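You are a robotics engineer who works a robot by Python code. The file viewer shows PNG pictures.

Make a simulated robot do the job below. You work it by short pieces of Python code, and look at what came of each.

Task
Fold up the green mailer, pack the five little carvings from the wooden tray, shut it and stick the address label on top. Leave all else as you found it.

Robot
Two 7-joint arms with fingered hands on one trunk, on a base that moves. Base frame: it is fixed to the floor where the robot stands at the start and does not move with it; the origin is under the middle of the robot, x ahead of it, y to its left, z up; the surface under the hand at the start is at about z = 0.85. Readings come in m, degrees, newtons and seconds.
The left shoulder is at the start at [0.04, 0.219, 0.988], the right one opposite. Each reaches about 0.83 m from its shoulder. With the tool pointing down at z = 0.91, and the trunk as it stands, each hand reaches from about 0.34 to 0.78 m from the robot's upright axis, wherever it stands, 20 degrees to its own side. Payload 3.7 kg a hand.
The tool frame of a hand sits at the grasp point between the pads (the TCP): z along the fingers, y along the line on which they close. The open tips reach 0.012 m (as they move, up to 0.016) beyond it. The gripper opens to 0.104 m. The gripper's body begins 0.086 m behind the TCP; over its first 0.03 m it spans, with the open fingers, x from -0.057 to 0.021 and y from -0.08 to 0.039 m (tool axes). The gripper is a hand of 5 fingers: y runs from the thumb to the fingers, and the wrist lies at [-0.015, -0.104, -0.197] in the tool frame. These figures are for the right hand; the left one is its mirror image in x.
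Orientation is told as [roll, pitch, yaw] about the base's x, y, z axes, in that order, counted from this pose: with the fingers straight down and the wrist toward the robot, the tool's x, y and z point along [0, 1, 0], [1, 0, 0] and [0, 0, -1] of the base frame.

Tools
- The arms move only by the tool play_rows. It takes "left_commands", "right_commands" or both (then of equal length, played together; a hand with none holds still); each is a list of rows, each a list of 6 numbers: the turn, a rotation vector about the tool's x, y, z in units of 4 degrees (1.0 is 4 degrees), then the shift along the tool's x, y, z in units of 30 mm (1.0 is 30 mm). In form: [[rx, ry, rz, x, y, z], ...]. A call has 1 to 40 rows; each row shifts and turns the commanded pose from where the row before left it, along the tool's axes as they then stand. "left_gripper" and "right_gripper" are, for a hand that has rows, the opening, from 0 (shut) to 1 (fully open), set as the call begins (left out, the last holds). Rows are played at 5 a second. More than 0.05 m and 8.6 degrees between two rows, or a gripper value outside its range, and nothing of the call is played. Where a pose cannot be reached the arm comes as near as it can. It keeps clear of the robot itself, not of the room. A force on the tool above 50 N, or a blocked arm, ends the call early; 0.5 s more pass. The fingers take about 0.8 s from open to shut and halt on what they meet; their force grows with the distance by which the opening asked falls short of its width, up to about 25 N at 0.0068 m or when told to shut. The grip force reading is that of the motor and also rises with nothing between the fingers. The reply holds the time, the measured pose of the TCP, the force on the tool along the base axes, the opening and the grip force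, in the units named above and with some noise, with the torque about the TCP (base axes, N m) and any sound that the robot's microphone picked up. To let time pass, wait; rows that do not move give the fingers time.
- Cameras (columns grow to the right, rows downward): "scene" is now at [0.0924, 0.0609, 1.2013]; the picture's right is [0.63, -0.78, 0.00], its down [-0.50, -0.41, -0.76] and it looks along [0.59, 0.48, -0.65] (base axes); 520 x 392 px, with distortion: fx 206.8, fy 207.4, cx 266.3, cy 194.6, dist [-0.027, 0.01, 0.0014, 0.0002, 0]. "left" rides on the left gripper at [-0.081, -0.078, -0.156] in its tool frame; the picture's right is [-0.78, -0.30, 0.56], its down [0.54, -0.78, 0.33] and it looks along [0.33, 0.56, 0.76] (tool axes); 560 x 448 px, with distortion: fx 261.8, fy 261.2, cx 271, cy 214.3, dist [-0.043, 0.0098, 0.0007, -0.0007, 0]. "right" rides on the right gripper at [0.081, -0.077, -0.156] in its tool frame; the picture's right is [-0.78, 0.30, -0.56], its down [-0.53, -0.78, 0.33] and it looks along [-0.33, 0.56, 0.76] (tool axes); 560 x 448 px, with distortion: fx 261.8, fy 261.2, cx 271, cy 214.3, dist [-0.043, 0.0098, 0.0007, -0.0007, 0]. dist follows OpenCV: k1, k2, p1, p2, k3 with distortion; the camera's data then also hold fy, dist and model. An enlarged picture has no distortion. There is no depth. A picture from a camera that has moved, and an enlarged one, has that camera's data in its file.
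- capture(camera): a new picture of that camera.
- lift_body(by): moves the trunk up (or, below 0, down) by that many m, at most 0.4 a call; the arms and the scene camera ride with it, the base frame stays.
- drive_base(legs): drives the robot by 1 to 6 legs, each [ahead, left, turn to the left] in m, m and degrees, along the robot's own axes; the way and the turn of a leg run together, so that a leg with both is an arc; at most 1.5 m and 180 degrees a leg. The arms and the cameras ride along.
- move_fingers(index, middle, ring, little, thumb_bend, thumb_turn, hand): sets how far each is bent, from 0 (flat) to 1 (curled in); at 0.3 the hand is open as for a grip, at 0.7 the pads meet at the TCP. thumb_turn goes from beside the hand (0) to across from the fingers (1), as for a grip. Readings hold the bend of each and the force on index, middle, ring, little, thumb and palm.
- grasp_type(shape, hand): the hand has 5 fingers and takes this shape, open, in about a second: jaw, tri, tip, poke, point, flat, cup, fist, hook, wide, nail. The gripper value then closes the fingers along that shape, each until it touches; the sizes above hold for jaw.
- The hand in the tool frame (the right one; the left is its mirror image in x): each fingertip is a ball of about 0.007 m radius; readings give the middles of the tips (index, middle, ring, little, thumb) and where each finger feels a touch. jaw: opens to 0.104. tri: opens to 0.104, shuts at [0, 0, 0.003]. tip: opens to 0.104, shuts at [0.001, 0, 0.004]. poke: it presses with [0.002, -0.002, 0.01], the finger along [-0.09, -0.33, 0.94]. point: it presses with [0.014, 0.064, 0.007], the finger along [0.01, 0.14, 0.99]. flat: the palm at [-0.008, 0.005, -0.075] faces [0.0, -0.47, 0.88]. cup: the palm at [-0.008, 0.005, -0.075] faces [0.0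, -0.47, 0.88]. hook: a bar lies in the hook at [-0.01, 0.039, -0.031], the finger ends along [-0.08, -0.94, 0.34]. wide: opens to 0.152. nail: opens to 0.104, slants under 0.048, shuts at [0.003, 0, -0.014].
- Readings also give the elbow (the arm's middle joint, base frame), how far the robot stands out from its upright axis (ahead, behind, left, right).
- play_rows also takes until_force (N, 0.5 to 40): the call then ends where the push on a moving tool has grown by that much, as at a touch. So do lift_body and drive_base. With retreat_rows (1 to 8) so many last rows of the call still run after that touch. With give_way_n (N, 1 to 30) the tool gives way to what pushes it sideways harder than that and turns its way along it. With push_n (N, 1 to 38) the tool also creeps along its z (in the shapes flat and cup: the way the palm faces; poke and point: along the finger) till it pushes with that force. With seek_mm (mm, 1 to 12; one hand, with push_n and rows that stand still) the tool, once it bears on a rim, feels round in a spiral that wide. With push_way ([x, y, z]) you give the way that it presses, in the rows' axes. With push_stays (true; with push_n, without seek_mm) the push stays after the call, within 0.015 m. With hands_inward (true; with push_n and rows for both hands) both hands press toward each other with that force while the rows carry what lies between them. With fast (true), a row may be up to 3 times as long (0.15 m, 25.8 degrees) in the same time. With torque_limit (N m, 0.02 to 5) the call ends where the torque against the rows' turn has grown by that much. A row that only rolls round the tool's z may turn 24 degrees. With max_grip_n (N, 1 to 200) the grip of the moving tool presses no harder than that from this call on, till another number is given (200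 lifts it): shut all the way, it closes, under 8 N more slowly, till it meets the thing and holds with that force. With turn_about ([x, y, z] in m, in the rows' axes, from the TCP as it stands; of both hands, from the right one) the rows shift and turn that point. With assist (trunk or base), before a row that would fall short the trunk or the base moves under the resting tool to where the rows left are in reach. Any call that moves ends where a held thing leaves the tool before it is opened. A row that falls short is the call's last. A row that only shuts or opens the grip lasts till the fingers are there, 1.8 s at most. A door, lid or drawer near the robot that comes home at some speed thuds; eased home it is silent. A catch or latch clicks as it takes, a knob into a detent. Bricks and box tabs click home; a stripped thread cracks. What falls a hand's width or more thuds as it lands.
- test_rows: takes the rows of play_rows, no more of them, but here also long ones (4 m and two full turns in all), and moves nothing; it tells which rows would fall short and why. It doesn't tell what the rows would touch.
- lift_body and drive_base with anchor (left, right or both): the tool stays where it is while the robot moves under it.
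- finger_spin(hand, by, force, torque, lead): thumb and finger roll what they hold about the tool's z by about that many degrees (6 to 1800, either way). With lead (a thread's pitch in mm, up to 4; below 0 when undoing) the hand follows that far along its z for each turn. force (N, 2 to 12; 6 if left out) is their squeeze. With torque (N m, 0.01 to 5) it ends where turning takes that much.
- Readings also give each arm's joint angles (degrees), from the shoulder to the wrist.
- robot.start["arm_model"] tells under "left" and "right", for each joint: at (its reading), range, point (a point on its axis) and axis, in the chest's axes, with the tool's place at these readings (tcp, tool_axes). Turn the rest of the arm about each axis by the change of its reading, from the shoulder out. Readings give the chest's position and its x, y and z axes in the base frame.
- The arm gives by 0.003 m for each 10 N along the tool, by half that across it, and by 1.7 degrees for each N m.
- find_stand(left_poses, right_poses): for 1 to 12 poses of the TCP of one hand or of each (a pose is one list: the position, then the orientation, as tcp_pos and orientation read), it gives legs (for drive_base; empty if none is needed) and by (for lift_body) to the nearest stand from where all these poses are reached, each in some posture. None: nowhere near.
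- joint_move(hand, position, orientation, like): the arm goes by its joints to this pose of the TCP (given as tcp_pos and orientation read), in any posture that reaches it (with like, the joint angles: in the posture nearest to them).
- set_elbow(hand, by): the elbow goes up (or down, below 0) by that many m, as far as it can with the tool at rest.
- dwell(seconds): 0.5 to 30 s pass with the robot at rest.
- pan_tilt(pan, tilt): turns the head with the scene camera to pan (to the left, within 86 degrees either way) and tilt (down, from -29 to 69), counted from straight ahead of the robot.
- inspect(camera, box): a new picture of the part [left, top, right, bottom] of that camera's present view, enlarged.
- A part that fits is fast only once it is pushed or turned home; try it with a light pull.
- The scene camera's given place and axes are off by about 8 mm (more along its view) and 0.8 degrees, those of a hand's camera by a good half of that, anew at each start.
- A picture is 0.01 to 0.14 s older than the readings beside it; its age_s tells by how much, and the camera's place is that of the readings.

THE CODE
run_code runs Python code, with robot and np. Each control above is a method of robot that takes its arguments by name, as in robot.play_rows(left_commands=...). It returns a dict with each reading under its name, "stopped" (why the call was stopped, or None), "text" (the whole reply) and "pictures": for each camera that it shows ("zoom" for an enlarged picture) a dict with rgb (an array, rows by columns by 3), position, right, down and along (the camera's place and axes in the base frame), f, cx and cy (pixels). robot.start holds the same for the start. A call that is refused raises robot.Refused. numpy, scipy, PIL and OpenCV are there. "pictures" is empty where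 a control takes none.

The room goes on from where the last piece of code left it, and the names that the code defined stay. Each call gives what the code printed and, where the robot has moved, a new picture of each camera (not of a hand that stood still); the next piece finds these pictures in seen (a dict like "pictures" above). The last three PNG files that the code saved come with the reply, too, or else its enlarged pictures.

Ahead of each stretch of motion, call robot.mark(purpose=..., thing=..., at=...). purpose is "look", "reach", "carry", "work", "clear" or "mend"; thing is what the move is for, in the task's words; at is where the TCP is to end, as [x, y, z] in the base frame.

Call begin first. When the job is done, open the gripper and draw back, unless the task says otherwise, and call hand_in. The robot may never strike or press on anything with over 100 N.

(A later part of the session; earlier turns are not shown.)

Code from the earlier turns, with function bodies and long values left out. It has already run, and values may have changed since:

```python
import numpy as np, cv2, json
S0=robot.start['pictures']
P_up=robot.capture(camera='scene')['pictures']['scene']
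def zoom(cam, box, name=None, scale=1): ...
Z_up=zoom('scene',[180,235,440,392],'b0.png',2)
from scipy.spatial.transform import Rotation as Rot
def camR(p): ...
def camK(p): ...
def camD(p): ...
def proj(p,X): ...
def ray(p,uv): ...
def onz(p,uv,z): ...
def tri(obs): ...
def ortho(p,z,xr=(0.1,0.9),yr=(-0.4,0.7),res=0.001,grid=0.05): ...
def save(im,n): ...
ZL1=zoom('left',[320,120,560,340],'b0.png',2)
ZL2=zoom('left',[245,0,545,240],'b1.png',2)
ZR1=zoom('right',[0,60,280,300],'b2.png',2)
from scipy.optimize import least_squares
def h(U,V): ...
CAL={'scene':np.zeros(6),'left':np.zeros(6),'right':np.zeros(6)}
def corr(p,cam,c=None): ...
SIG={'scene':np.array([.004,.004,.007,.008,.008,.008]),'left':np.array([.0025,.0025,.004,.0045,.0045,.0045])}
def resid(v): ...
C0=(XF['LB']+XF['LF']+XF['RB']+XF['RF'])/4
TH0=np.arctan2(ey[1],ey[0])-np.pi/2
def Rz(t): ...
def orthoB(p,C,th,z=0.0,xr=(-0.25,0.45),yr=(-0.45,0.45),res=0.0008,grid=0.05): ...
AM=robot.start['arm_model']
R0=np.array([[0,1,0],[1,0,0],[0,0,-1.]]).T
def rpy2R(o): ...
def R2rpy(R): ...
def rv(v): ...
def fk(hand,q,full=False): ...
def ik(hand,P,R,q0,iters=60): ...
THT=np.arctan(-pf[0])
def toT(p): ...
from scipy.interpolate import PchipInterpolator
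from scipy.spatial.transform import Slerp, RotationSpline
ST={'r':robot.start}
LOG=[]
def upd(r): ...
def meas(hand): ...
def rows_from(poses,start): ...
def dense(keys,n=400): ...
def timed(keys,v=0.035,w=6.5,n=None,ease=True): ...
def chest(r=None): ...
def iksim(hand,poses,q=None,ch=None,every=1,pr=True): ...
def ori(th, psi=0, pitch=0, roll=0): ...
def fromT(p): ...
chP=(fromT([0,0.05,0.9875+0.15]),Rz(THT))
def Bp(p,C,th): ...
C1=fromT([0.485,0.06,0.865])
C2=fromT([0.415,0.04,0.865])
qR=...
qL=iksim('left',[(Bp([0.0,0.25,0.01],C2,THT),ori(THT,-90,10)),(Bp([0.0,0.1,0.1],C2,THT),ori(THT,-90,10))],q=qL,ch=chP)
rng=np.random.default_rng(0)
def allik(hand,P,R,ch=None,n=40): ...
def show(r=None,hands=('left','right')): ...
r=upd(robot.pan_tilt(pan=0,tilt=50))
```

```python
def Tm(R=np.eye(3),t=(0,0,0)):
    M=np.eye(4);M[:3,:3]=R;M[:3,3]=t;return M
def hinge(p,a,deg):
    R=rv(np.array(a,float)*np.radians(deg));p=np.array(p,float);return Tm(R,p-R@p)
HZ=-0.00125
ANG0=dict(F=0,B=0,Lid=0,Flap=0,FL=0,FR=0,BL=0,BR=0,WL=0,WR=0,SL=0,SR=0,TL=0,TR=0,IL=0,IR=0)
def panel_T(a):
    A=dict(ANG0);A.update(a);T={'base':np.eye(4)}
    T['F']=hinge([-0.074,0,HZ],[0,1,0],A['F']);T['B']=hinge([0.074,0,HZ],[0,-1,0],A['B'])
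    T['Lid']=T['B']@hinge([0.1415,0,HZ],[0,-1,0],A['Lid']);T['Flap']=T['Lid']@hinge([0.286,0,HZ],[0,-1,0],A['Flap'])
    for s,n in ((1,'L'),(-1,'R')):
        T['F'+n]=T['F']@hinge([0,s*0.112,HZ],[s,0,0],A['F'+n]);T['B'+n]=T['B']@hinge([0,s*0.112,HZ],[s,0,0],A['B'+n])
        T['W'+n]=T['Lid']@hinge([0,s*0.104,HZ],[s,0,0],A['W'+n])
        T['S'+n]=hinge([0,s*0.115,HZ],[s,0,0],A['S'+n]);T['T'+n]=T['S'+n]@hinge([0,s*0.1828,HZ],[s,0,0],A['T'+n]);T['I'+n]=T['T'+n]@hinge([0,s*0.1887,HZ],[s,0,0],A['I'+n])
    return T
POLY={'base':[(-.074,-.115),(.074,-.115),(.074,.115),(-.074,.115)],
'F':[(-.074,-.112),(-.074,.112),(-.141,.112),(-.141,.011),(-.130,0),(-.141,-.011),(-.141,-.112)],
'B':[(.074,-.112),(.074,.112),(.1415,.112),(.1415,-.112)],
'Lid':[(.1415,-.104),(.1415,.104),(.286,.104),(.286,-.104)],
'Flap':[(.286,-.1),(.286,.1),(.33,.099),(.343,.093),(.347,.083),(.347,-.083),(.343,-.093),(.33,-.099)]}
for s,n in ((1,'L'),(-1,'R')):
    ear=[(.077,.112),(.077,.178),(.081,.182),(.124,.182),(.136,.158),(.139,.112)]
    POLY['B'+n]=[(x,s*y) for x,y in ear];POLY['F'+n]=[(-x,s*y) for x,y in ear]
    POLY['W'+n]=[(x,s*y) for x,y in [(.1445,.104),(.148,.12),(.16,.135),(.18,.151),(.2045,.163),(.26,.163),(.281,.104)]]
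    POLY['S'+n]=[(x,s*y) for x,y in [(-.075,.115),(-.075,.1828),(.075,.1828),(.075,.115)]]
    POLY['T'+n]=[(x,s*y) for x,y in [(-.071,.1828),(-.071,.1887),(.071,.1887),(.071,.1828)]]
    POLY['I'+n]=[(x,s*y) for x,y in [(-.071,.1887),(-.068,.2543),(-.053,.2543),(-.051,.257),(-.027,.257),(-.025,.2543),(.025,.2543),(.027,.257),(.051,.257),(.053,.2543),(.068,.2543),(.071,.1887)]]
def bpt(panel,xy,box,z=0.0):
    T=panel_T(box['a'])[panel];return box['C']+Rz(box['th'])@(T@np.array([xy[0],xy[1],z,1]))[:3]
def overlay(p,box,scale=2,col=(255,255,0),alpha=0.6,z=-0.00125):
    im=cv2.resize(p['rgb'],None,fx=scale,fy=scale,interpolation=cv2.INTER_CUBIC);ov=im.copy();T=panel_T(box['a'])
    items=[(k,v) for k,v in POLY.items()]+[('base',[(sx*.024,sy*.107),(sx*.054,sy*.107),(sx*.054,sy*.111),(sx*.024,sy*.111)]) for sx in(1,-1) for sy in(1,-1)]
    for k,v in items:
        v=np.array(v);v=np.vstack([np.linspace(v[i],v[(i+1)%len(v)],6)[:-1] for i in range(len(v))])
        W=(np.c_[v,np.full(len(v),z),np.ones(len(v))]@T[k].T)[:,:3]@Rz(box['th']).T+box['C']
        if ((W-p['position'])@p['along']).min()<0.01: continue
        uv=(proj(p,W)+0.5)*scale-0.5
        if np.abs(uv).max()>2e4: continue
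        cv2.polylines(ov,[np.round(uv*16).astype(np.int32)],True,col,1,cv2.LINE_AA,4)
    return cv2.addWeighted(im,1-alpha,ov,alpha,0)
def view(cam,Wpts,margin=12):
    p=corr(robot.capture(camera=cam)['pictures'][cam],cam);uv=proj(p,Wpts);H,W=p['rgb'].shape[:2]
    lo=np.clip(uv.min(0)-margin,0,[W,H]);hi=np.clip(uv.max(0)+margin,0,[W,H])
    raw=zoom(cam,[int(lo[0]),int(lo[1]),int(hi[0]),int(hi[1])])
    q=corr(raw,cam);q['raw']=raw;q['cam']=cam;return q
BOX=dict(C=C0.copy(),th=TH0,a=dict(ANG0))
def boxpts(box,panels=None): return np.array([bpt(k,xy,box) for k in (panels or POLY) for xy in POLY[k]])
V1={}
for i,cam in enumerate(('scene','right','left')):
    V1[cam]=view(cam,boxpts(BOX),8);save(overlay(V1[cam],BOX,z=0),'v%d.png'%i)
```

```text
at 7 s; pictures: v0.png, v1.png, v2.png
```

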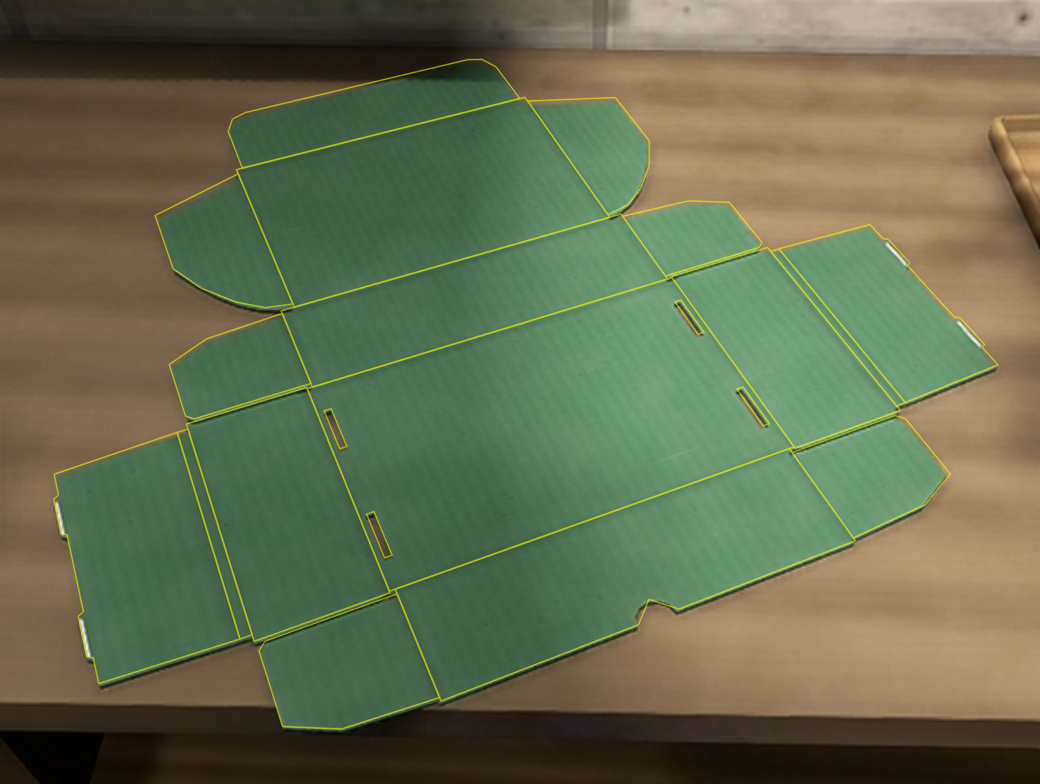

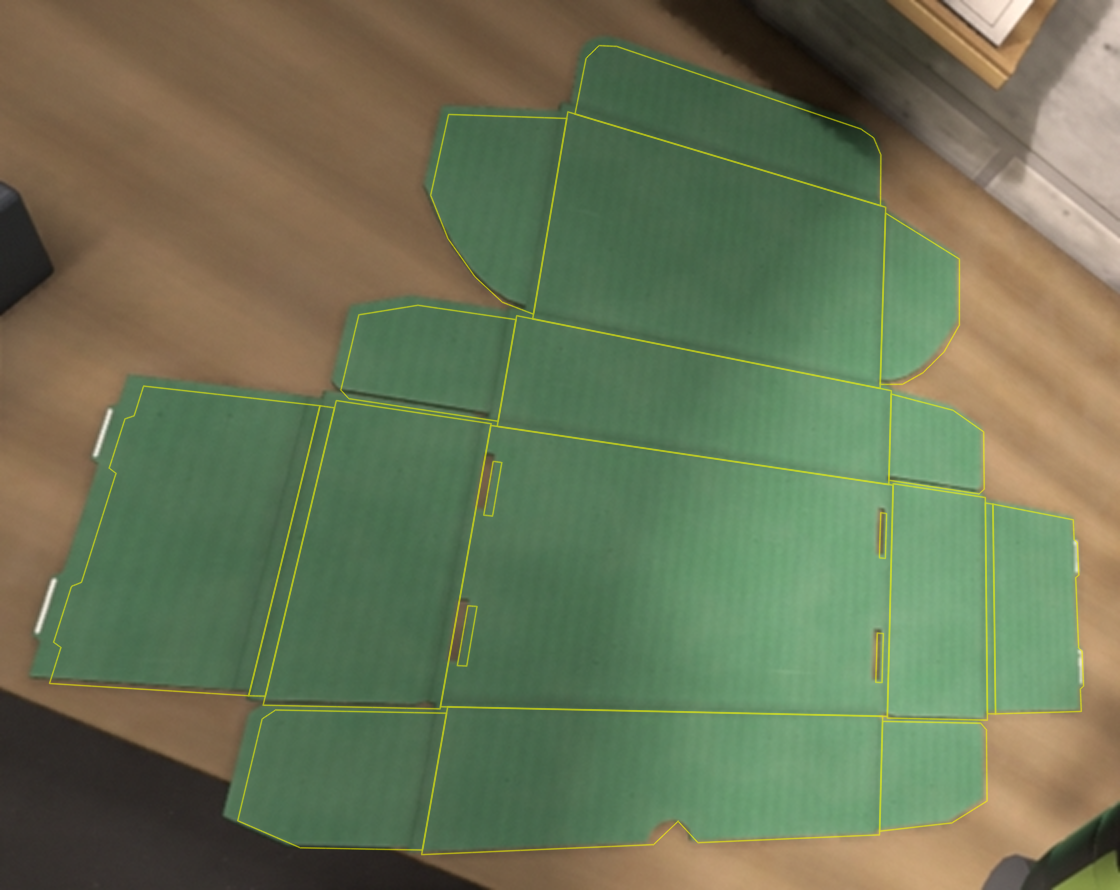

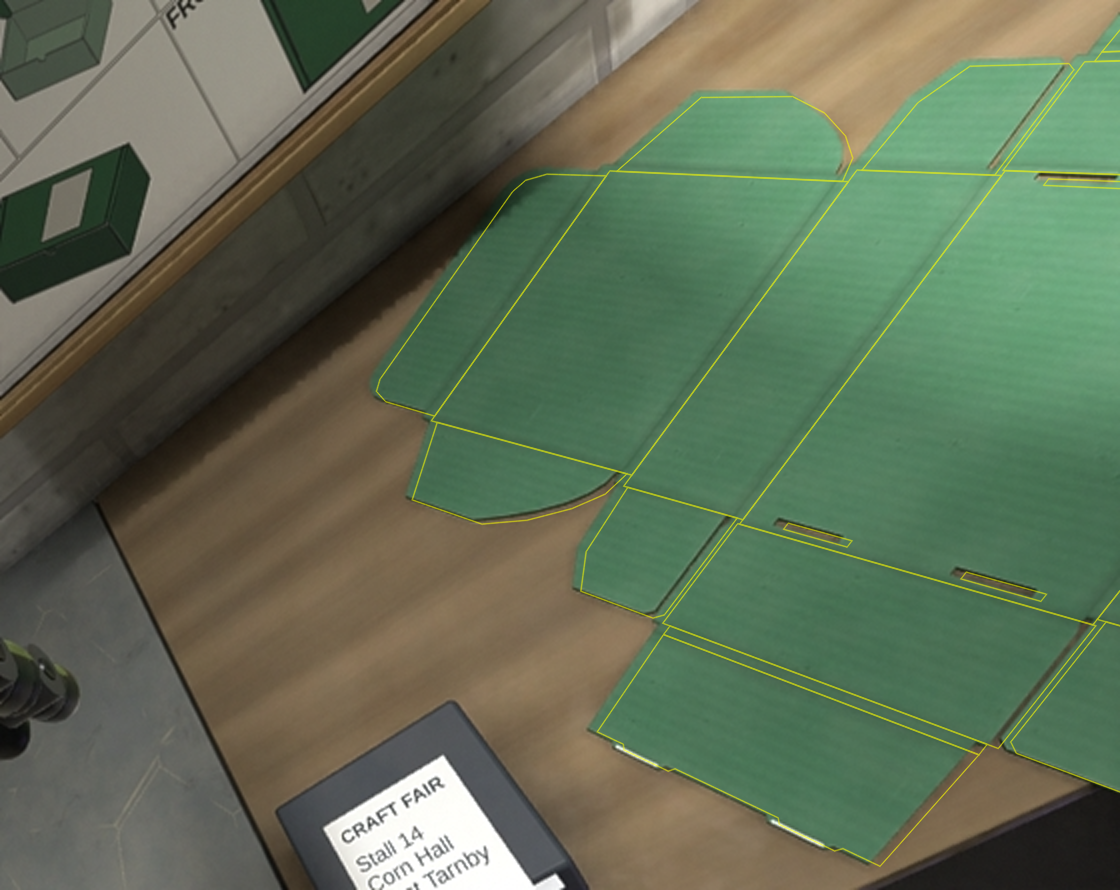

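```python
from scipy.ndimage import map_coordinates
EDG=[('F',(-.141,.1),(-.141,.02)),('F',(-.141,-.1),(-.141,-.02)),('Flap',(.347,.07),(.347,-.0))]
for s,n in ((1,'L'),(-1,'R')):
    EDG+=[('I'+n,(-.0708,s*.195),(-.0683,s*.249)),('I'+n,(.0708,s*.195),(.0683,s*.249)),('I'+n,(-.018,s*.2543),(.018,s*.2543)),
          ('F'+n,(-.088,s*.182),(-.118,s*.182)),('B'+n,(.088,s*.182),(.118,s*.182)),('F'+n,(-.1385,s*.12),(-.1365,s*.152)),('B'+n,(.1375,s*.14),(.1365,s*.155)),
          ('W'+n,(.21,s*.163),(.255,s*.163)),('W'+n,(.2625,s*.156),(.278,s*.1125))]
def green(im):
    im=im.astype(np.float32);return im[...,1]-im[...,0]
def edge_obs(p,box,edges=EDG,rng_=10,n=5):
    G=green(p['rgb']);out=[];H,W=G.shape
    for k,a,b in edges:
        cen=np.mean(POLY[k],0)
        for t in np.linspace(0,1,n):
            xy=np.array(a)*(1-t)+np.array(b)*t
            u=proj(p,[bpt(k,xy,box),bpt(k,np.array(a),box),bpt(k,np.array(b),box),bpt(k,cen,box)])
            d=u[2]-u[1];d/=np.linalg.norm(d);nn=np.array([-d[1],d[0]])
            if nn@(u[3]-u[0])>0: nn=-nn
            ss=np.arange(-rng_,rng_+.01,0.25);pts=u[0]+ss[:,None]*nn
            if pts.min()<2 or pts[:,0].max()>W-3 or pts[:,1].max()>H-3: continue
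            g=np.mean([map_coordinates(G,[pts[:,1]+o*d[1],pts[:,0]+o*d[0]],order=1) for o in(-1,0,1)],0)
            gi=np.median(g[:12])
            if gi<20 or g[-8:].mean()>gi*0.3: continue
            j=np.argmax(g<gi*0.45)
            if j<4: continue
            f=(g[j-1]-gi*0.45)/(g[j-1]-g[j]);out.append((k,xy,pts[j-1]+f*0.25*nn,nn))
    return out
views=[('scene',Z_up,0),('left',ZL1,0),('left',ZL2,0),('right',ZR1,0)]+[(c,V1[c]['raw'],1) for c in V1]
EO=[edge_obs(corr(p,c),BOX,rng_=13) for c,p,e in views];print([len(e) for e in EO])
def resid2(v):
    cs={k:v[6*i:6*i+6] for i,k in enumerate(CAL)};r=[]
    for (c,p,e),eo in zip(views,EO):
        q=corr(p,c,cs[c]);C=v[18:21]+(np.r_[v[22:24],0] if e else 0);th=v[21]+(v[24] if e else 0)
        xy=np.array([o[1] for o in eo])*(1+v[25]);W=np.c_[xy,np.zeros(len(xy))]@Rz(th).T+C
        r+=list(((proj(q,W)-np.array([o[2] for o in eo]))*np.array([o[3] for o in eo])).sum(1)/1.0)
    for k in cs: r+=list(cs[k]/SIG[k])
    r+=[v[22]/0.003,v[23]/0.003,v[24]/0.005,v[25]/0.02]
    return np.array(r)
v0=np.r_[CAL['scene'],CAL['left'],CAL['right'],C0,TH0,0,0,0,0]
s2=least_squares(resid2,v0,x_scale=0.01,loss='soft_l1')
print(s2.cost,np.median(np.abs(s2.fun)));print(s2.x[:18].reshape(3,6));print(s2.x[18:],np.degrees(s2.x[21]))
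```

```text
[104, 30, 47, 50, 104, 105, 64]
39.84056470191321 0.2618193065931996
[[ 0.0033 -0.0023 -0.0012 -0.0175  0.0004 -0.0078]
 [-0.0027  0.0015  0.0031  0.0014 -0.0012  0.0125]
 [ 0.0006  0.0052  0.0026  0.0046  0.0078  0.0019]]
[0.5147 0.1993 0.8545 0.6564 0.0018 0.0001 0.0009 0.0238] 37.60683671414593
at 7 s; pictures: none, as the robot has not moved
```

```python
for i,k in enumerate(CAL): CAL[k]=s2.x[6*i:6*i+6].copy()
BOX['C']=s2.x[18:21]+np.r_[s2.x[22:24],0];BOX['th']=s2.x[21]+s2.x[24]
CMD={'left':meas('left'),'right':meas('right')}
def B(p): return Bp(p,BOX['C'],BOX['th'])
def OB(psi=0,pitch=0,roll=0): return ori(BOX['th'],psi,pitch,roll)
def toB(p): return (np.array(p)-BOX['C'])@Rz(BOX['th'])
def mk(purpose,thing,at): robot.mark(purpose=purpose,thing=thing,at=[round(float(v),4) for v in at])
def play(L=None,R=None,test=False,quiet=False,**kw):
    a={}
    if L is not None and R is not None:
        n=max(len(L),len(R));L=list(L)+[L[-1]]*(n-len(L));R=list(R)+[R[-1]]*(n-len(R))
    for hd,ps in(('left',L),('right',R)):
        if ps is not None: a[hd+'_commands']=rows_from(ps,CMD[hd])
    if test:
        t=robot.test_rows(**a);print('TEST',len(L if L is not None else R),'rows:',t['text']);return t
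    r=upd(robot.play_rows(**a,**kw))
    for hd,ps in(('left',L),('right',R)):
        if ps is not None:
            m=meas(hd);dp=np.linalg.norm(m[0]-ps[-1][0]);da=np.degrees(Rot.from_matrix(m[1].T@ps[-1][1]).magnitude())
            if not quiet: print(' ',hd,'off target %.4f m %.1f deg'%(dp,da))
            CMD[hd]=m if (r['stopped'] or dp>0.004 or 'push_n' in kw or 'give_way_n' in kw) else ps[-1]
    if not quiet: show(r,[hd for hd,ps in(('left',L),('right',R)) if ps is not None])
    return r
def go(hand,keys,**kw): return timed([CMD[hand]]+list(keys),**kw)
def tipsW(hand,r=None):
    r=r or ST['r'];P,R=np.array(r[hand+'_tcp_pos']),rpy2R(r[hand+'_orientation']);return np.array(r[hand+'_fingertips'])@R.T+P
Lp=go('left',[(B([0.0,0.17,0.17]),OB(-70)),(B([0.02,0.10,0.045]),OB(-80))],v=0.04)
play(L=Lp,test=True);iksim('left',Lp,every=4)
```

```text
TEST 14 rows: every row is in reach
left fingertips at the last pose, as now bent (base frame): [[0.51, 0.247, 0.899], [0.522, 0.259, 0.898], [0.534, 0.27, 0.902], [0.542, 0.284, 0.921], [0.427, 0.33, 0.9]]
0 [  8. 110.  27. 102. 109. -83.  18.] err 0.000 elbow [-0.09  0.56  1.29]
4 [-14. 116.  35. 112. 114. -60.  11.] err 0.000 elbow [-0.04  0.56  1.3 ]
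8 [-43. 128.  43. 111. 113. -38.   2.] err 0.000 elbow [0.06 0.54 1.31]
12 [-64. 144.  45.  96. 120. -23. -17.] err 0.021 elbow [0.17 0.5  1.27]
13 [-64. 145.  44.  94. 124. -21. -22.] err 0.045 elbow [0.17 0.5  1.27]
at 7 s; pictures: scene
```

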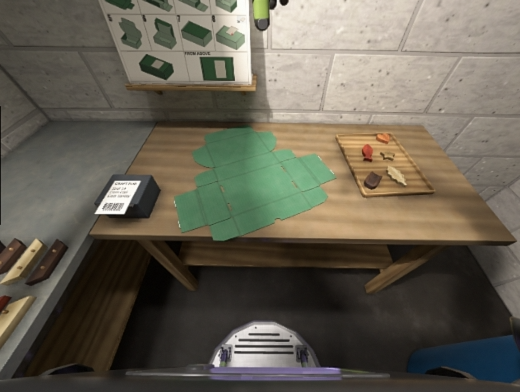

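```python
def jsim(hand,q1,n=8):
    c,A=chest();q0=np.array(ST['r'][hand+'_joint angles'])
    for t in np.linspace(0,1,n+1):
        p,r,pts,ax=fk(hand,q0+(q1-q0)*t,True)
        print(' %.2f'%t,'tcp T',np.round(toT(A@p+c),3),'z-axis',np.round(toT((A@r)[:,2]),2),'elbow',np.round(toT(A@pts[3]+c),2))
def ikw(hand,P,R,q0):
    c,A=chest();return ik(hand,A.T@(P-c),A.T@R,np.array(q0,float),iters=15)
PL=(B([0.02,0.10,0.07]),OB(-80))
qL,e=ikw('left',*PL,[45,40,-50,90,70,-75,-20]);print(qL,e);jsim('left',qL)
C1=fromT([0.485,0.06,BOX['C'][2]])
PR=(Bp([-0.11,-0.15,0.10],C1,THT),ori(THT,30,15))
qR,e=ikw('right',*PR,[35,45,-55,130,20,-75,50]);print(qR,e);jsim('right',qR)
```

```text
[ 55.9221  35.7576 -47.2595  94.139   70.4555 -74.4893 -12.314 ] 8.143760618936833e-06
 0.00 tcp T [0.374 0.478 1.243] z-axis [-0.  0. -1.] elbow [0.03 0.57 1.29]
 0.12 tcp T [0.385 0.511 1.191] z-axis [-0.01 -0.07 -1.  ] elbow [0.03 0.58 1.23]
 0.25 tcp T [0.402 0.521 1.132] z-axis [-0.03 -0.14 -0.99] elbow [0.05 0.59 1.18]
 0.38 tcp T [0.424 0.506 1.072] z-axis [-0.05 -0.18 -0.98] elbow [0.07 0.59 1.14]
 0.50 tcp T [0.451 0.469 1.019] z-axis [-0.08 -0.2  -0.98] elbow [0.1  0.57 1.1 ]
 0.62 tcp T [0.478 0.412 0.977] z-axis [-0.11 -0.18 -0.98] elbow [0.14 0.55 1.06]
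 0.75 tcp T [0.502 0.341 0.947] z-axis [-0.11 -0.14 -0.98] elbow [0.18 0.53 1.04]
 0.88 tcp T [0.518 0.261 0.931] z-axis [-0.08 -0.08 -0.99] elbow [0.22 0.49 1.03]
 1.00 tcp T [0.525 0.177 0.925] z-axis [ 0. -0. -1.] elbow [0.26 0.45 1.03]
[ 37.7241  63.8007 -45.7804 142.      38.9464 -64.8841  45.1764] 0.02835977121999847
 0.00 tcp T [0.421 0.056 1.317] z-axis [-0. -0. -1.] elbow [ 0.28 -0.21  1.36]
 0.12 tcp T [0.392 0.126 1.279] z-axis [-0.33  0.5  -0.8 ] elbow [ 0.31 -0.24  1.31]
 0.25 tcp T [0.354 0.16  1.299] z-axis [-0.55  0.8  -0.23] elbow [ 0.32 -0.28  1.25]
 0.38 tcp T [0.356 0.149 1.345] z-axis [-0.38  0.82  0.43] elbow [ 0.32 -0.31  1.19]
 0.50 tcp T [0.407 0.103 1.365] z-axis [0.15 0.64 0.76] elbow [ 0.3  -0.34  1.14]
 0.62 tcp T [0.476 0.044 1.319] z-axis [0.73 0.41 0.55] elbow [ 0.27 -0.37  1.1 ]
 0.75 tcp T [ 0.515 -0.012  1.21 ] z-axis [ 0.97  0.24 -0.04] elbow [ 0.23 -0.4   1.07]
 0.88 tcp T [ 0.49 -0.06  1.07] z-axis [ 0.75  0.16 -0.65] elbow [ 0.18 -0.42  1.05]
 1.00 tcp T [ 0.393 -0.106  0.946] z-axis [ 0.21  0.11 -0.97] elbow [ 0.14 -0.44  1.05]
at 7 s; pictures: none, as the robot has not moved
```

```python
Pr0,Rr0=np.array(robot.start['right_tcp_pos']),rpy2R(robot.start['right_orientation'])
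rc=corr(S0['right'],'right');uc=corr(P_up,'scene')
def big(p,box,s=6):
    im=p['rgb'][box[1]:box[3],box[0]:box[2]];return cv2.resize(im,None,fx=s,fy=s,interpolation=cv2.INTER_CUBIC)
def marks(p,pts,box,s=5):
    im=big(p,box,s)
    for u in proj(p,pts): cv2.circle(im,(int((u[0]+.5-box[0])*s),int((u[1]+.5-box[1])*s)),5,(255,0,0),-1)
    return im
tw=tipsW('right',robot.start)
for nm,a,b in [('ttip',(234,353),(447,263)),('IP',(254,335),(447,246)),('MCP',(292,316),(448,221)),('mid',(325,280),(446,190)),('base',(360,255),(447,170))]:
    X,res=tri([(rc,a),(uc,b)]);print(nm,(X-Pr0)@Rr0,res)
for nm,a in [('itip',(281,196)),('DIP',(291,193)),('PIP',(307,188)),('MCP',(345,180))]:
    d=ray(rc,a)[0]@Rr0;o=(rc['position']-Pr0)@Rr0;print(nm,o+d*(0.008-o[0])/d[0])
save(marks(rc,tw,[200,140,400,380],4),'v0.png');save(marks(uc,tw,[400,100,520,290],5),'v1.png')
save(marks(uc,tipsW('left',robot.start),[110,130,230,260],7),'v2.png')
```

```text
ttip [ 0.0018 -0.0663 -0.0034] [0.0011 0.0011]
IP [ 0.0019 -0.0559 -0.0175] [0.0004 0.0004]
MCP [ 0.0015 -0.0456 -0.0424] [0.002 0.002]
mid [ 0.0081 -0.0348 -0.0717] [0. 0.]
base [ 0.0103 -0.0292 -0.0919] [0.0008 0.0008]
itip [ 0.008   0.0513 -0.0005]
DIP [ 0.008   0.0463 -0.0156]
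PIP [ 0.008   0.0399 -0.036 ]
MCP [ 0.008   0.025  -0.0723]
at 7 s; pictures: v0.png, v1.png, v2.png
```

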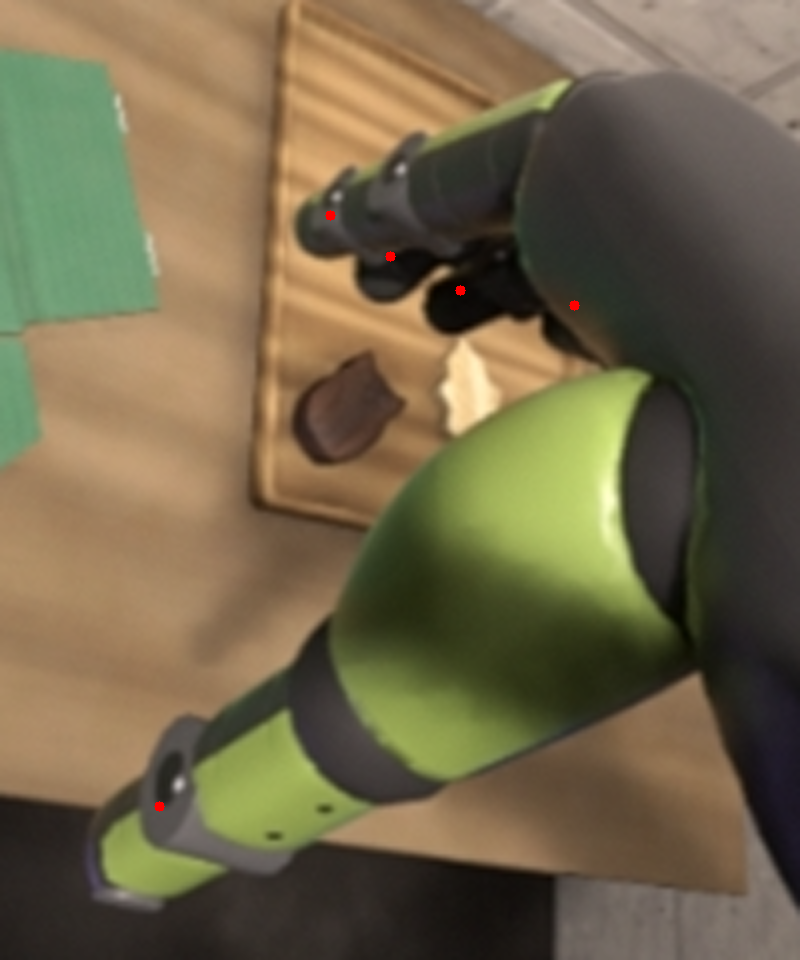

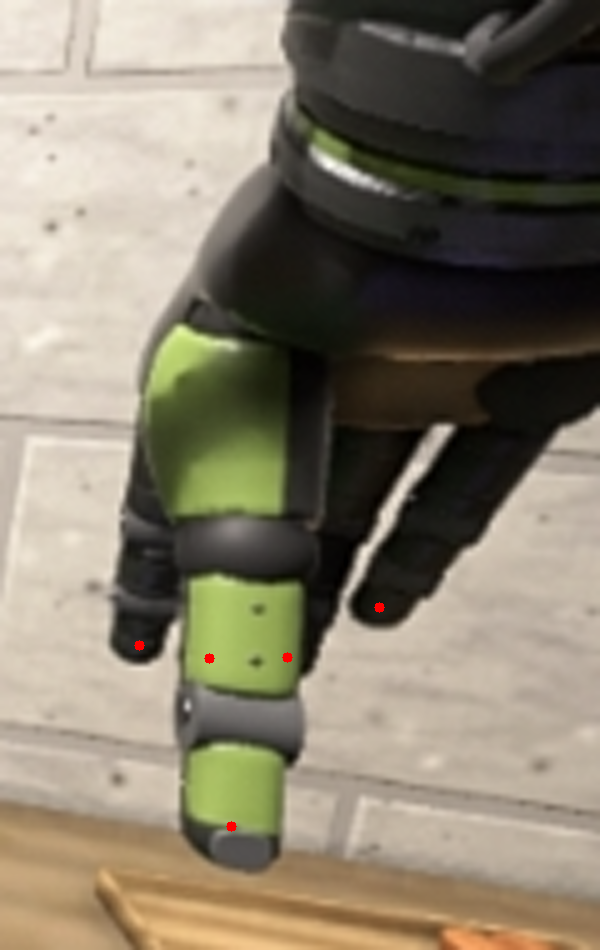

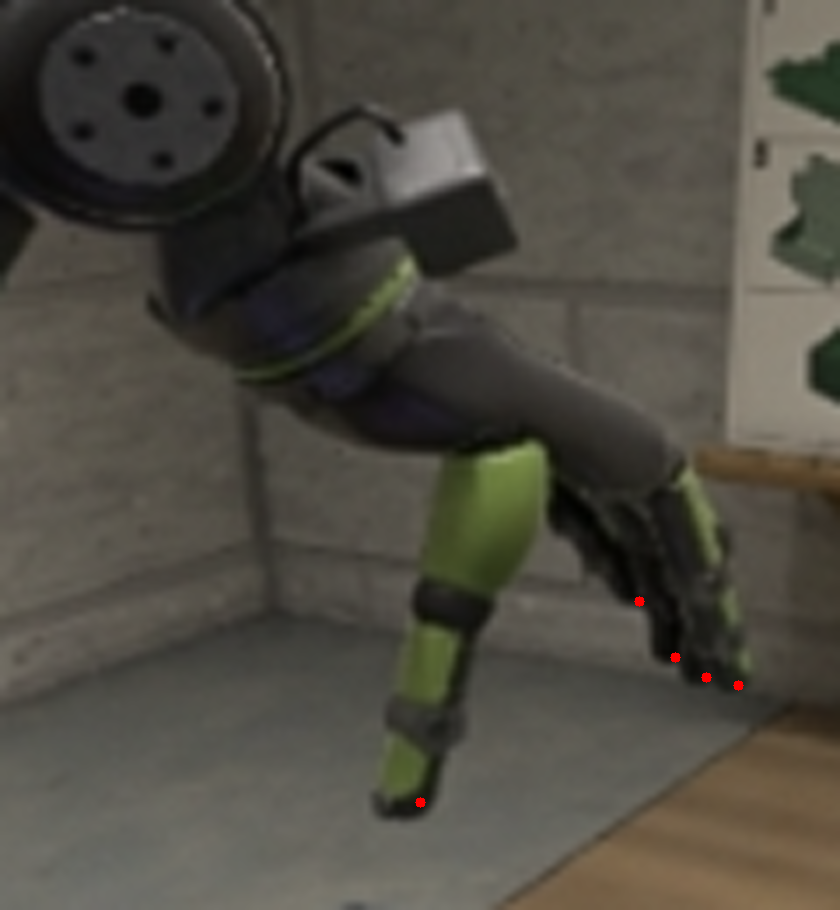

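```python
def jmove(hand,P,R,like=None):
    kw=dict(like=[float(v) for v in like]) if like is not None else {}
    r=upd(robot.joint_move(hand=hand,position=[float(v) for v in P],orientation=[float(v) for v in R2rpy(R)],**kw))
    m=meas(hand);CMD[hand]=(np.array(P),R) if np.linalg.norm(m[0]-P)<0.004 else m
    show(r,[hand]);return r
PL=(B([0.02,0.125,0.07]),OB(-80))
mk('reach','green mailer',B([0.02,0.125,0.012]))
qL,e=ikw('left',*PL,[45,40,-50,90,70,-75,-20])
jmove('left',*PL,like=qL)
Lp=go('left',[(B([0.02,0.125,0.035]),OB(-80))],v=0.02,ease=False)
play(L=Lp,left_gripper=0.8)
Lp=go('left',[(B([0.02,0.125,0.0]),OB(-80))],v=0.004,ease=False)
r=play(L=Lp,until_force=3)
print(r['left_fingertips']);print(tipsW('left'))
```

```text
t 10.9 stopped: None
  left tcp [0.4562, 0.3114, 0.9244] ori [-0.2, 0.2, -42.1] F [0.5, -0.1, 1.0] w 0.1037 fing [0.1, 0.0, 0.0, 0.0, 0.1, 0.0] q [54.3, 39.8, -46.0, 97.2, 72.5, -74.5, -12.9]
  left off target 0.0016 m 0.4 deg
t 11.7 stopped: None
  left tcp [0.4573, 0.3114, 0.8898] ori [-0.2, 0.2, -42.1] F [-0.1, 0.1, -0.4] w 0.0855 fing [0.0, 0.1, 0.1, 0.0, 0.0, 0.0] q [50.8, 39.6, -46.9, 95.7, 70.7, -70.8, -15.0]
  >> left joints allow a turn about the tool's z of: [150.0, -180.0]
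  left off target 0.0097 m 0.3 deg
t 13.9 stopped: stopped in row 8 (left hand): the force on the tool changed by as much as was asked; the commanded pose now lies on the row's line, as far along as the tool got
  left tcp [0.4576, 0.3097, 0.8641] ori [-0.2, -0.1, -42.1] F [-0.4, 0.1, 3.0] w 0.0845 fing [0.0, 2.4, 0.0, 0.0, 0.0, 0.1] q [48.3, 39.1, -47.5, 94.3, 69.4, -67.8, -16.8]
  >> left joints allow a turn about the tool's z of: [150.0, -100.0]
  >> stopped in row 8 (left hand): the force on the tool changed by as much as was asked; the commanded pose now lies on the row's line, as far along as the tool got
[[-0.0062, 0.0475, 0.0037], [0.0112, 0.0484, 0.0035], [0.0265, 0.0497, -0.0002], [0.043, 0.0491, -0.0151], [-0.0007, -0.0497, 0.0032]]
[[0.4887 0.2732 0.8605]
 [0.501  0.2855 0.8606]
 [0.5122 0.296  0.8643]
 [0.5229 0.3087 0.8791]
 [0.4203 0.3425 0.8608]]
at 14 s; pictures: scene, left
```

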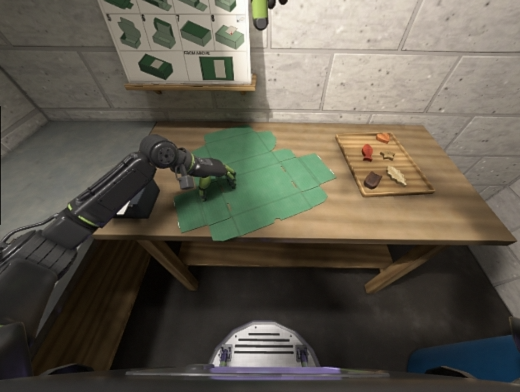

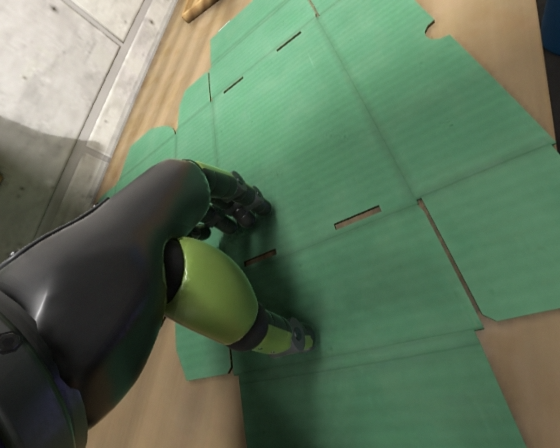

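```python
SC=1.025
_POLY=POLY.copy();_EDG=list(EDG)
POLY={k:[(x*SC,y*SC) for x,y in v] for k,v in _POLY.items()}
EDG=[(k,tuple(np.array(a)*SC),tuple(np.array(b)*SC)) for k,a,b in _EDG]
XW,YW,YE,YG,XL,XF_,YT,YI=[v*SC for v in (0.074,0.115,0.112,0.104,0.1415,0.286,0.1828,0.1887)]
def panel_T(a):
    A=dict(ANG0);A.update(a);T={'base':np.eye(4)}
    T['F']=hinge([-XW,0,HZ],[0,1,0],A['F']);T['B']=hinge([XW,0,HZ],[0,-1,0],A['B'])
    T['Lid']=T['B']@hinge([XL,0,HZ],[0,-1,0],A['Lid']);T['Flap']=T['Lid']@hinge([XF_,0,HZ],[0,-1,0],A['Flap'])
    for s,n in ((1,'L'),(-1,'R')):
        T['F'+n]=T['F']@hinge([0,s*YE,HZ],[s,0,0],A['F'+n]);T['B'+n]=T['B']@hinge([0,s*YE,HZ],[s,0,0],A['B'+n])
        T['W'+n]=T['Lid']@hinge([0,s*YG,HZ],[s,0,0],A['W'+n])
        T['S'+n]=hinge([0,s*YW,HZ],[s,0,0],A['S'+n]);T['T'+n]=T['S'+n]@hinge([0,s*YT,HZ],[s,0,0],A['T'+n]);T['I'+n]=T['T'+n]@hinge([0,s*YI,HZ],[s,0,0],A['I'+n])
    return T
SLOTS=[('base',[(sx*.024*SC,sy*.107*SC),(sx*.054*SC,sy*.107*SC),(sx*.054*SC,sy*.111*SC),(sx*.024*SC,sy*.111*SC)]) for sx in(1,-1) for sy in(1,-1)]
def overlay(p,box,scale=2,col=(255,255,0),alpha=0.5,z=-0.00125,tips=True):
    im=cv2.resize(p['rgb'],None,fx=scale,fy=scale,interpolation=cv2.INTER_CUBIC);ov=im.copy();T=panel_T(box['a'])
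    for k,v in list(POLY.items())+SLOTS:
        v=np.array(v);v=np.vstack([np.linspace(v[i],v[(i+1)%len(v)],6)[:-1] for i in range(len(v))])
        W=(np.c_[v,np.full(len(v),z),np.ones(len(v))]@T[k].T)[:,:3]@Rz(box['th']).T+box['C']
        if ((W-p['position'])@p['along']).min()<0.01: continue
        uv=(proj(p,W)+0.5)*scale-0.5
        if np.abs(uv).max()>2e4: continue
        cv2.polylines(ov,[np.round(uv*16).astype(np.int32)],True,col,1,cv2.LINE_AA,4)
    if tips:
        for hd in('left','right'):
            for w in tipsW(hd):
                d=(w-p['position'])@p['along']
                if d>0.02:
                    u=(proj(p,w)[0]+.5)*scale-.5
                    if np.abs(u).max()<5000: cv2.circle(ov,(int(u[0]),int(u[1])),int(0.007*p['f']*scale/d),(255,60,60),1,cv2.LINE_AA)
    return cv2.addWeighted(im,1-alpha,ov,alpha,0)
VL=view('left',boxpts(BOX,['base','F','FL','SL']),8)
views=views[:7]+[('left',VL['raw'],1)]
EO=[edge_obs(corr(p,c),BOX,EDG,rng_=13) for c,p,e in views];print([len(e) for e in EO])
TIPO=[('right',S0['right'],tipsW('right',robot.start)[4],(237,351),2.5),('right',S0['right'],tipsW('right',robot.start)[0],(284,195),2.0),
      ('scene',P_up,tipsW('right',robot.start)[4],(447,266),1.5),('scene',P_up,tipsW('left',robot.start)[4],(168.5,243),1.0)]
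def resid2(v):
    cs={k:v[6*i:6*i+6] for i,k in enumerate(CAL)};r=[]
    for (c,p,e),eo in zip(views,EO):
        q=corr(p,c,cs[c]);C=v[18:21]+(np.r_[v[22:24],0] if e else 0);th=v[21]+(v[24] if e else 0)
        xy=np.array([o[1] for o in eo])*(1+v[25]);W=np.c_[xy,np.zeros(len(xy))]@Rz(th).T+C
        r+=list(((proj(q,W)-np.array([o[2] for o in eo]))*np.array([o[3] for o in eo])).sum(1)/1.5)
    for k in cs: r+=list(cs[k]/SIG[k])
    for c,p,w,uv,s in TIPO: r+=list((proj(corr(p,c,cs[c]),w)[0]-uv)/s)
    r+=[v[22]/0.003,v[23]/0.003,v[24]/0.005,v[25]/0.02,(v[20]-0.853)/0.0005]
    return np.array(r)
v0=s2.x.copy();v0[25]=0
s3=least_squares(resid2,v0,x_scale=0.01,loss='soft_l1')
print(s3.cost,np.median(np.abs(s3.fun)));print(s3.x[:18].reshape(3,6));print(s3.x[18:],np.degrees(s3.x[21]));print(s3.fun[-13:])
for i,k in enumerate(CAL): CAL[k]=s3.x[6*i:6*i+6].copy()
BOX['C']=s3.x[18:21]+np.r_[s3.x[22:24],0];BOX['th']=s3.x[21]+s3.x[24]
save(overlay(corr(VL['raw'],'left'),BOX,z=0),'v0.png')
VS=view('scene',boxpts(BOX),8);save(overlay(VS,BOX,z=0),'v1.png')
ZTAB=0.8505
E=onz(corr(V1['scene']['raw'],'scene'),[h(10,703),h(500,710),h(1030,720)],ZTAB);print(toT(E),toT(BOX['C']))
```

```text
[104, 30, 47, 51, 105, 105, 64, 43]
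33.300792094777336 0.19958591579266688
[[ 0.0032 -0.0018 -0.0001 -0.018  -0.0007 -0.0078]
 [-0.0027  0.0023  0.0059  0.0013  0.0004  0.0114]
 [ 0.0003  0.0033  0.0042  0.0024  0.0055  0.0003]]
[ 0.5149  0.2003  0.8536  0.657   0.0012  0.0002  0.0005 -0.0027] 37.64397769637536
[ 1.1919 -2.5206 -0.426   0.0208  0.1794 -0.9242  1.2106  0.9598  0.4141  0.0629  0.0997 -0.1336  1.2912]
[[ 0.3682  0.3282  0.8505]
 [ 0.3674  0.0943  0.8505]
 [ 0.3652 -0.1578  0.8505]] [0.5481 0.0787 0.8536]
at 14 s; pictures: v0.png, v1.png
```

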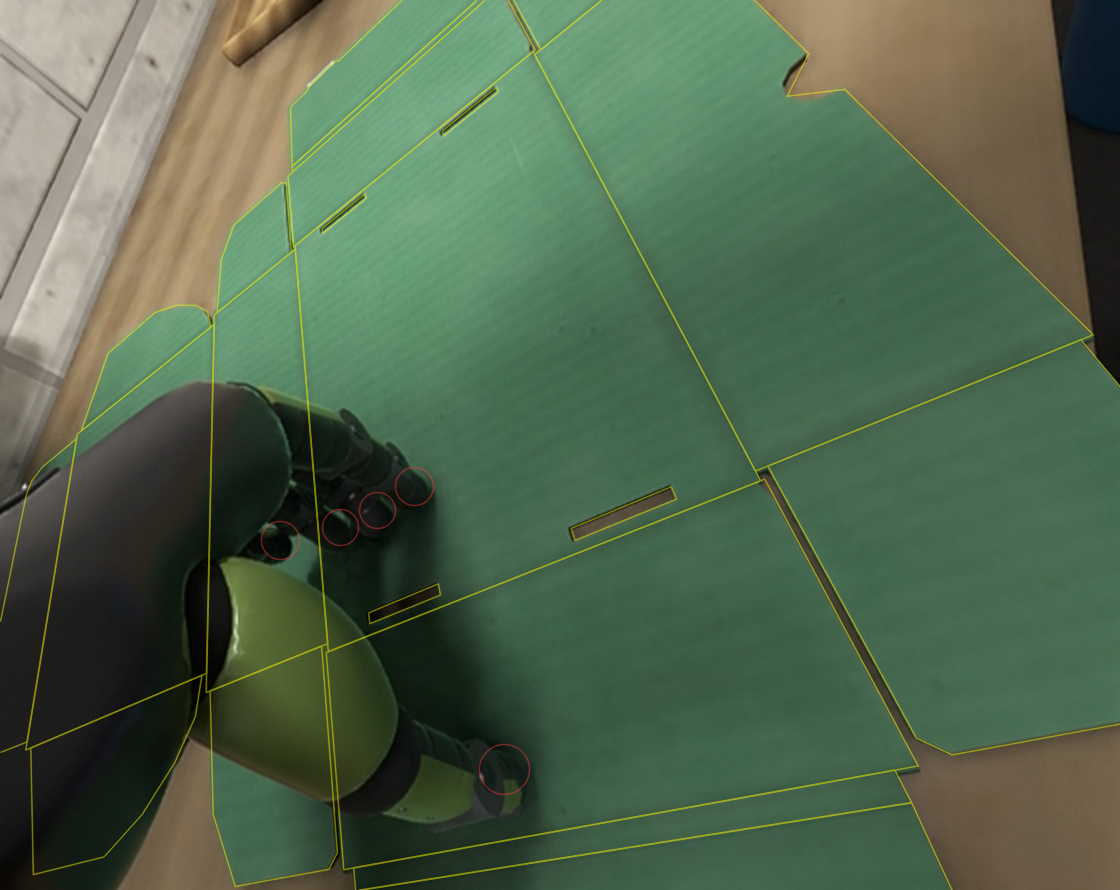

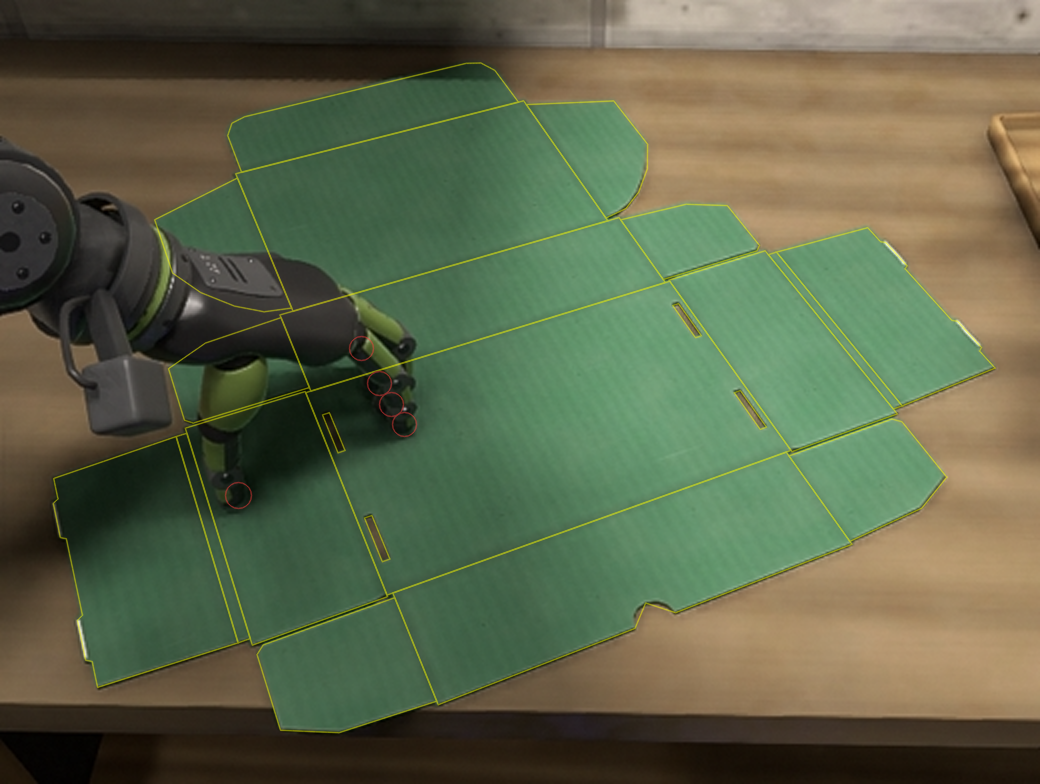

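```python
def slide(hand,C1,th1,n):
    P,R=CMD[hand];pb=toB(P);Rb=Rz(BOX['th']).T@R;out=[]
    for t in (1-np.cos(np.linspace(0,np.pi,n+1)[1:]))/2:
        C=BOX['C']*(1-t)+C1*t;th=BOX['th']*(1-t)+th1*t
        out.append((Bp(pb,C,th),Rz(th)@Rb))
    return out
C1=fromT([0.483,0.062,BOX['C'][2]])
Lp=[CMD['left']]*3+slide('left',C1,THT,11)
play(L=Lp,test=True)
mk('work','green mailer',Lp[-1][0])
r=play(L=Lp,push_n=7,push_stays=True)
BOX['C']=C1;BOX['th']=THT
def fitflat(ps,box,edges=None,rng_=14,it=2):
    for _ in range(it):
        eos=[edge_obs(p,box,edges or EDG,rng_=rng_) for p in ps]
        def f(v):
            b=dict(box,C=np.r_[v[:2],box['C'][2]],th=v[2]);r=[];T=panel_T(b['a'])
            for p,eo in zip(ps,eos):
                if not eo: continue
                W=np.array([(T[o[0]]@np.r_[o[1],0,1])[:3] for o in eo])@Rz(b['th']).T+b['C']
                r+=list(((proj(p,W)-np.array([o[2] for o in eo]))*np.array([o[3] for o in eo])).sum(1))
            return np.array(r)
        s=least_squares(f,np.r_[box['C'][:2],box['th']],x_scale=0.01,loss='soft_l1')
        box['C']=np.r_[s.x[:2],box['C'][2]];box['th']=s.x[2]
    print('fit',[len(e) for e in eos],'T',toT(box['C']),'heading %.2f'%np.degrees(box['th']),'res %.2f'%np.median(np.abs(s.fun)))
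VS=view('scene',boxpts(BOX),8);fitflat([VS],BOX);save(overlay(VS,BOX,z=0),'v1.png')
```

```text
TEST 14 rows: every row is in reach
left fingertips at the last pose, as now bent (base frame): [[0.46, 0.248, 0.861], [0.476, 0.254, 0.861], [0.492, 0.259, 0.865], [0.506, 0.266, 0.88], [0.428, 0.34, 0.862]]
  left off target 0.0020 m 0.6 deg
t 17.2 stopped: None
  left tcp [0.4478, 0.2948, 0.8633] ori [0.2, -0.6, -66.7] F [0.3, 1.9, 5.6] w 0.0814 fing [0.0, 5.0, 0.0, 0.1, 0.7, 0.1] q [51.6, 35.3, -48.2, 85.7, 83.6, -75.3, -45.4]
  >> left joints allow a turn about the tool's z of: [130.0, -120.0]
fit [6] T [0.5056 0.0686 0.8536] heading 16.86 res 1.16
at 17 s; pictures: scene, left, v1.png
```

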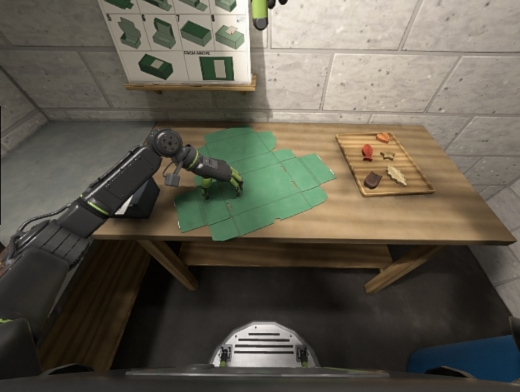

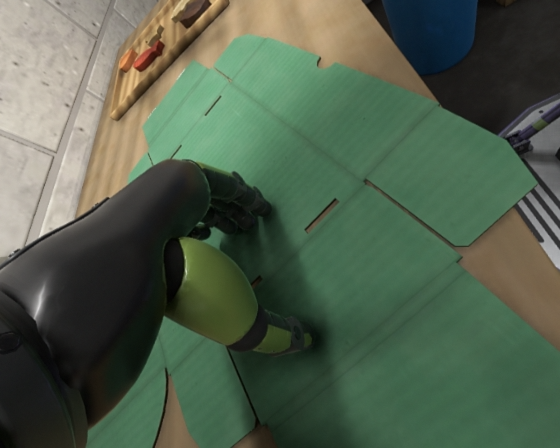

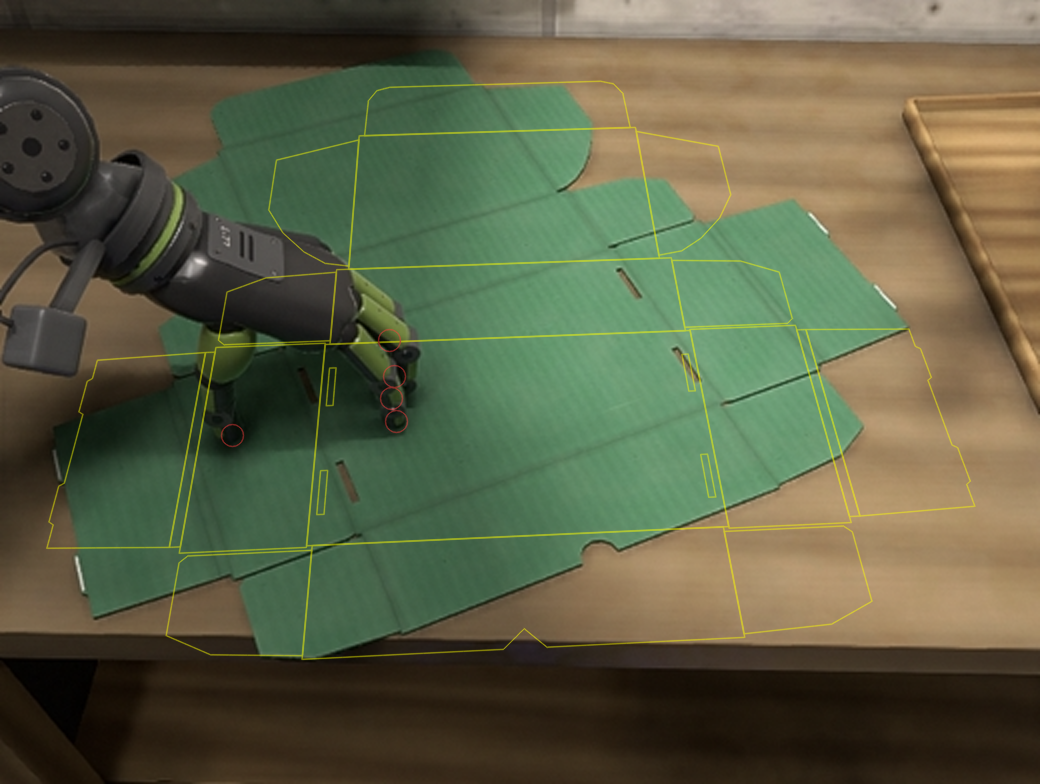

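```python
BOX['C']=s3.x[18:21]+np.r_[s3.x[22:24],0];BOX['th']=s3.x[21]+s3.x[24]
print(toT(BOX['C']),np.degrees(BOX['th']))
VS=view('scene',boxpts(BOX),8);fitflat([VS],BOX);save(overlay(VS,BOX,z=0),'v1.png')
print(ST['r']['text'])
print(toB(tipsW('left')))
a=view('left',tipsW('left'),25);save(cv2.resize(a['rgb'],None,fx=2,fy=2,interpolation=cv2.INTER_CUBIC),'v0.png')
a=view('scene',tipsW('left'),14);save(cv2.resize(a['rgb'],None,fx=2,fy=2,interpolation=cv2.INTER_CUBIC),'v2.png')
```

```text
[0.5481 0.0787 0.8536] 37.67254640847913
fit [87] T [0.5484 0.0788 0.8536] heading 37.74 res 0.23
time: 17.2
left_tcp_pos: [0.4478, 0.2948, 0.8633]
left_orientation: [0.2, -0.6, -66.7]
left_force: [0.3, 1.9, 5.6]
left_still pressing with: 7
left_ft_torque: [-0.16, -0.11, 0.08]
left_grip_width: 0.0814
left_grasp_force: 0.1
left_shape: jaw
left_bend: [0.38, 0.4, 0.38, 0.39, 0.38, 0.99]
left_finger forces: [0.0, 5.0, 0.0, 0.1, 0.7, 0.1]
left_fingertips: [[-0.0062, 0.0475, 0.0037], [0.0125, 0.046, 0.0042], [0.0265, 0.0497, -0.0002], [0.043, 0.0491, -0.0151], [-0.0004, -0.0492, 0.0032]]
left_touch: [-, [0.0079, 0.0472, 0.0121], -, -, [-0.0028, -0.0534, 0.0107]]
left_joint angles: [51.6, 35.3, -48.2, 85.7, 83.6, -75.3, -45.4]
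left_elbow: [0.1444, 0.4885, 1.0074]
right_tcp_pos: [0.3973, 0.1516, 1.3178]
right_orientation: [-0.2, 0.1, 13.2]
right_force: [-0.2, -0.2, -0.5]
right_ft_torque: [0.02, 0.01, -0.02]
right_grip_width: 0.1035
right_grasp_force: 0.1
right_shape: jaw
right_bend: [0.3, 0.3, 0.3, 0.3, 0.3, 0.97]
right_finger forces: [0.0, 0.0, 0.0, 0.0, 0.0, 0.1]
right_fingertips: [[0.0062, 0.0575, 0.0031], [-0.0108, 0.0589, 0.0038], [-0.0277, 0.0592, -0.0005], [-0.0434, 0.0576, -0.0192], [-0.0001, -0.0589, 0.0015]]
right_joint angles: [127.8, 10.9, -69.7, 79.8, -93.0, 110.3, -111.5]
right_elbow: [0.3168, -0.1386, 1.3654]
left joints allow a turn about the tool's z of: [130.0, -120.0]
trunk travel left (down, up): [-0.402, 0.069]
robot x, y, heading: [-0.0183, 0.0498, 13.2]
stands out: [0.574, 0.342, 0.471, 0.332]
chest position: [-0.0162, 0.052, 1.1644]
chest axes: [[0.9734, 0.2289, -0.002], [-0.2289, 0.9734, -0.0011], [0.0017, 0.0015, 1.0]]
head pan, tilt: [0.0, 50.0]
[[-0.0145  0.0719  0.0064]
 [ 0.0039  0.0687  0.006 ]
 [ 0.0166  0.0617  0.0105]
 [ 0.0327  0.0583  0.0254]
 [ 0.0152  0.1641  0.0059]]
at 17 s; pictures: v1.png, v0.png, v2.png
```

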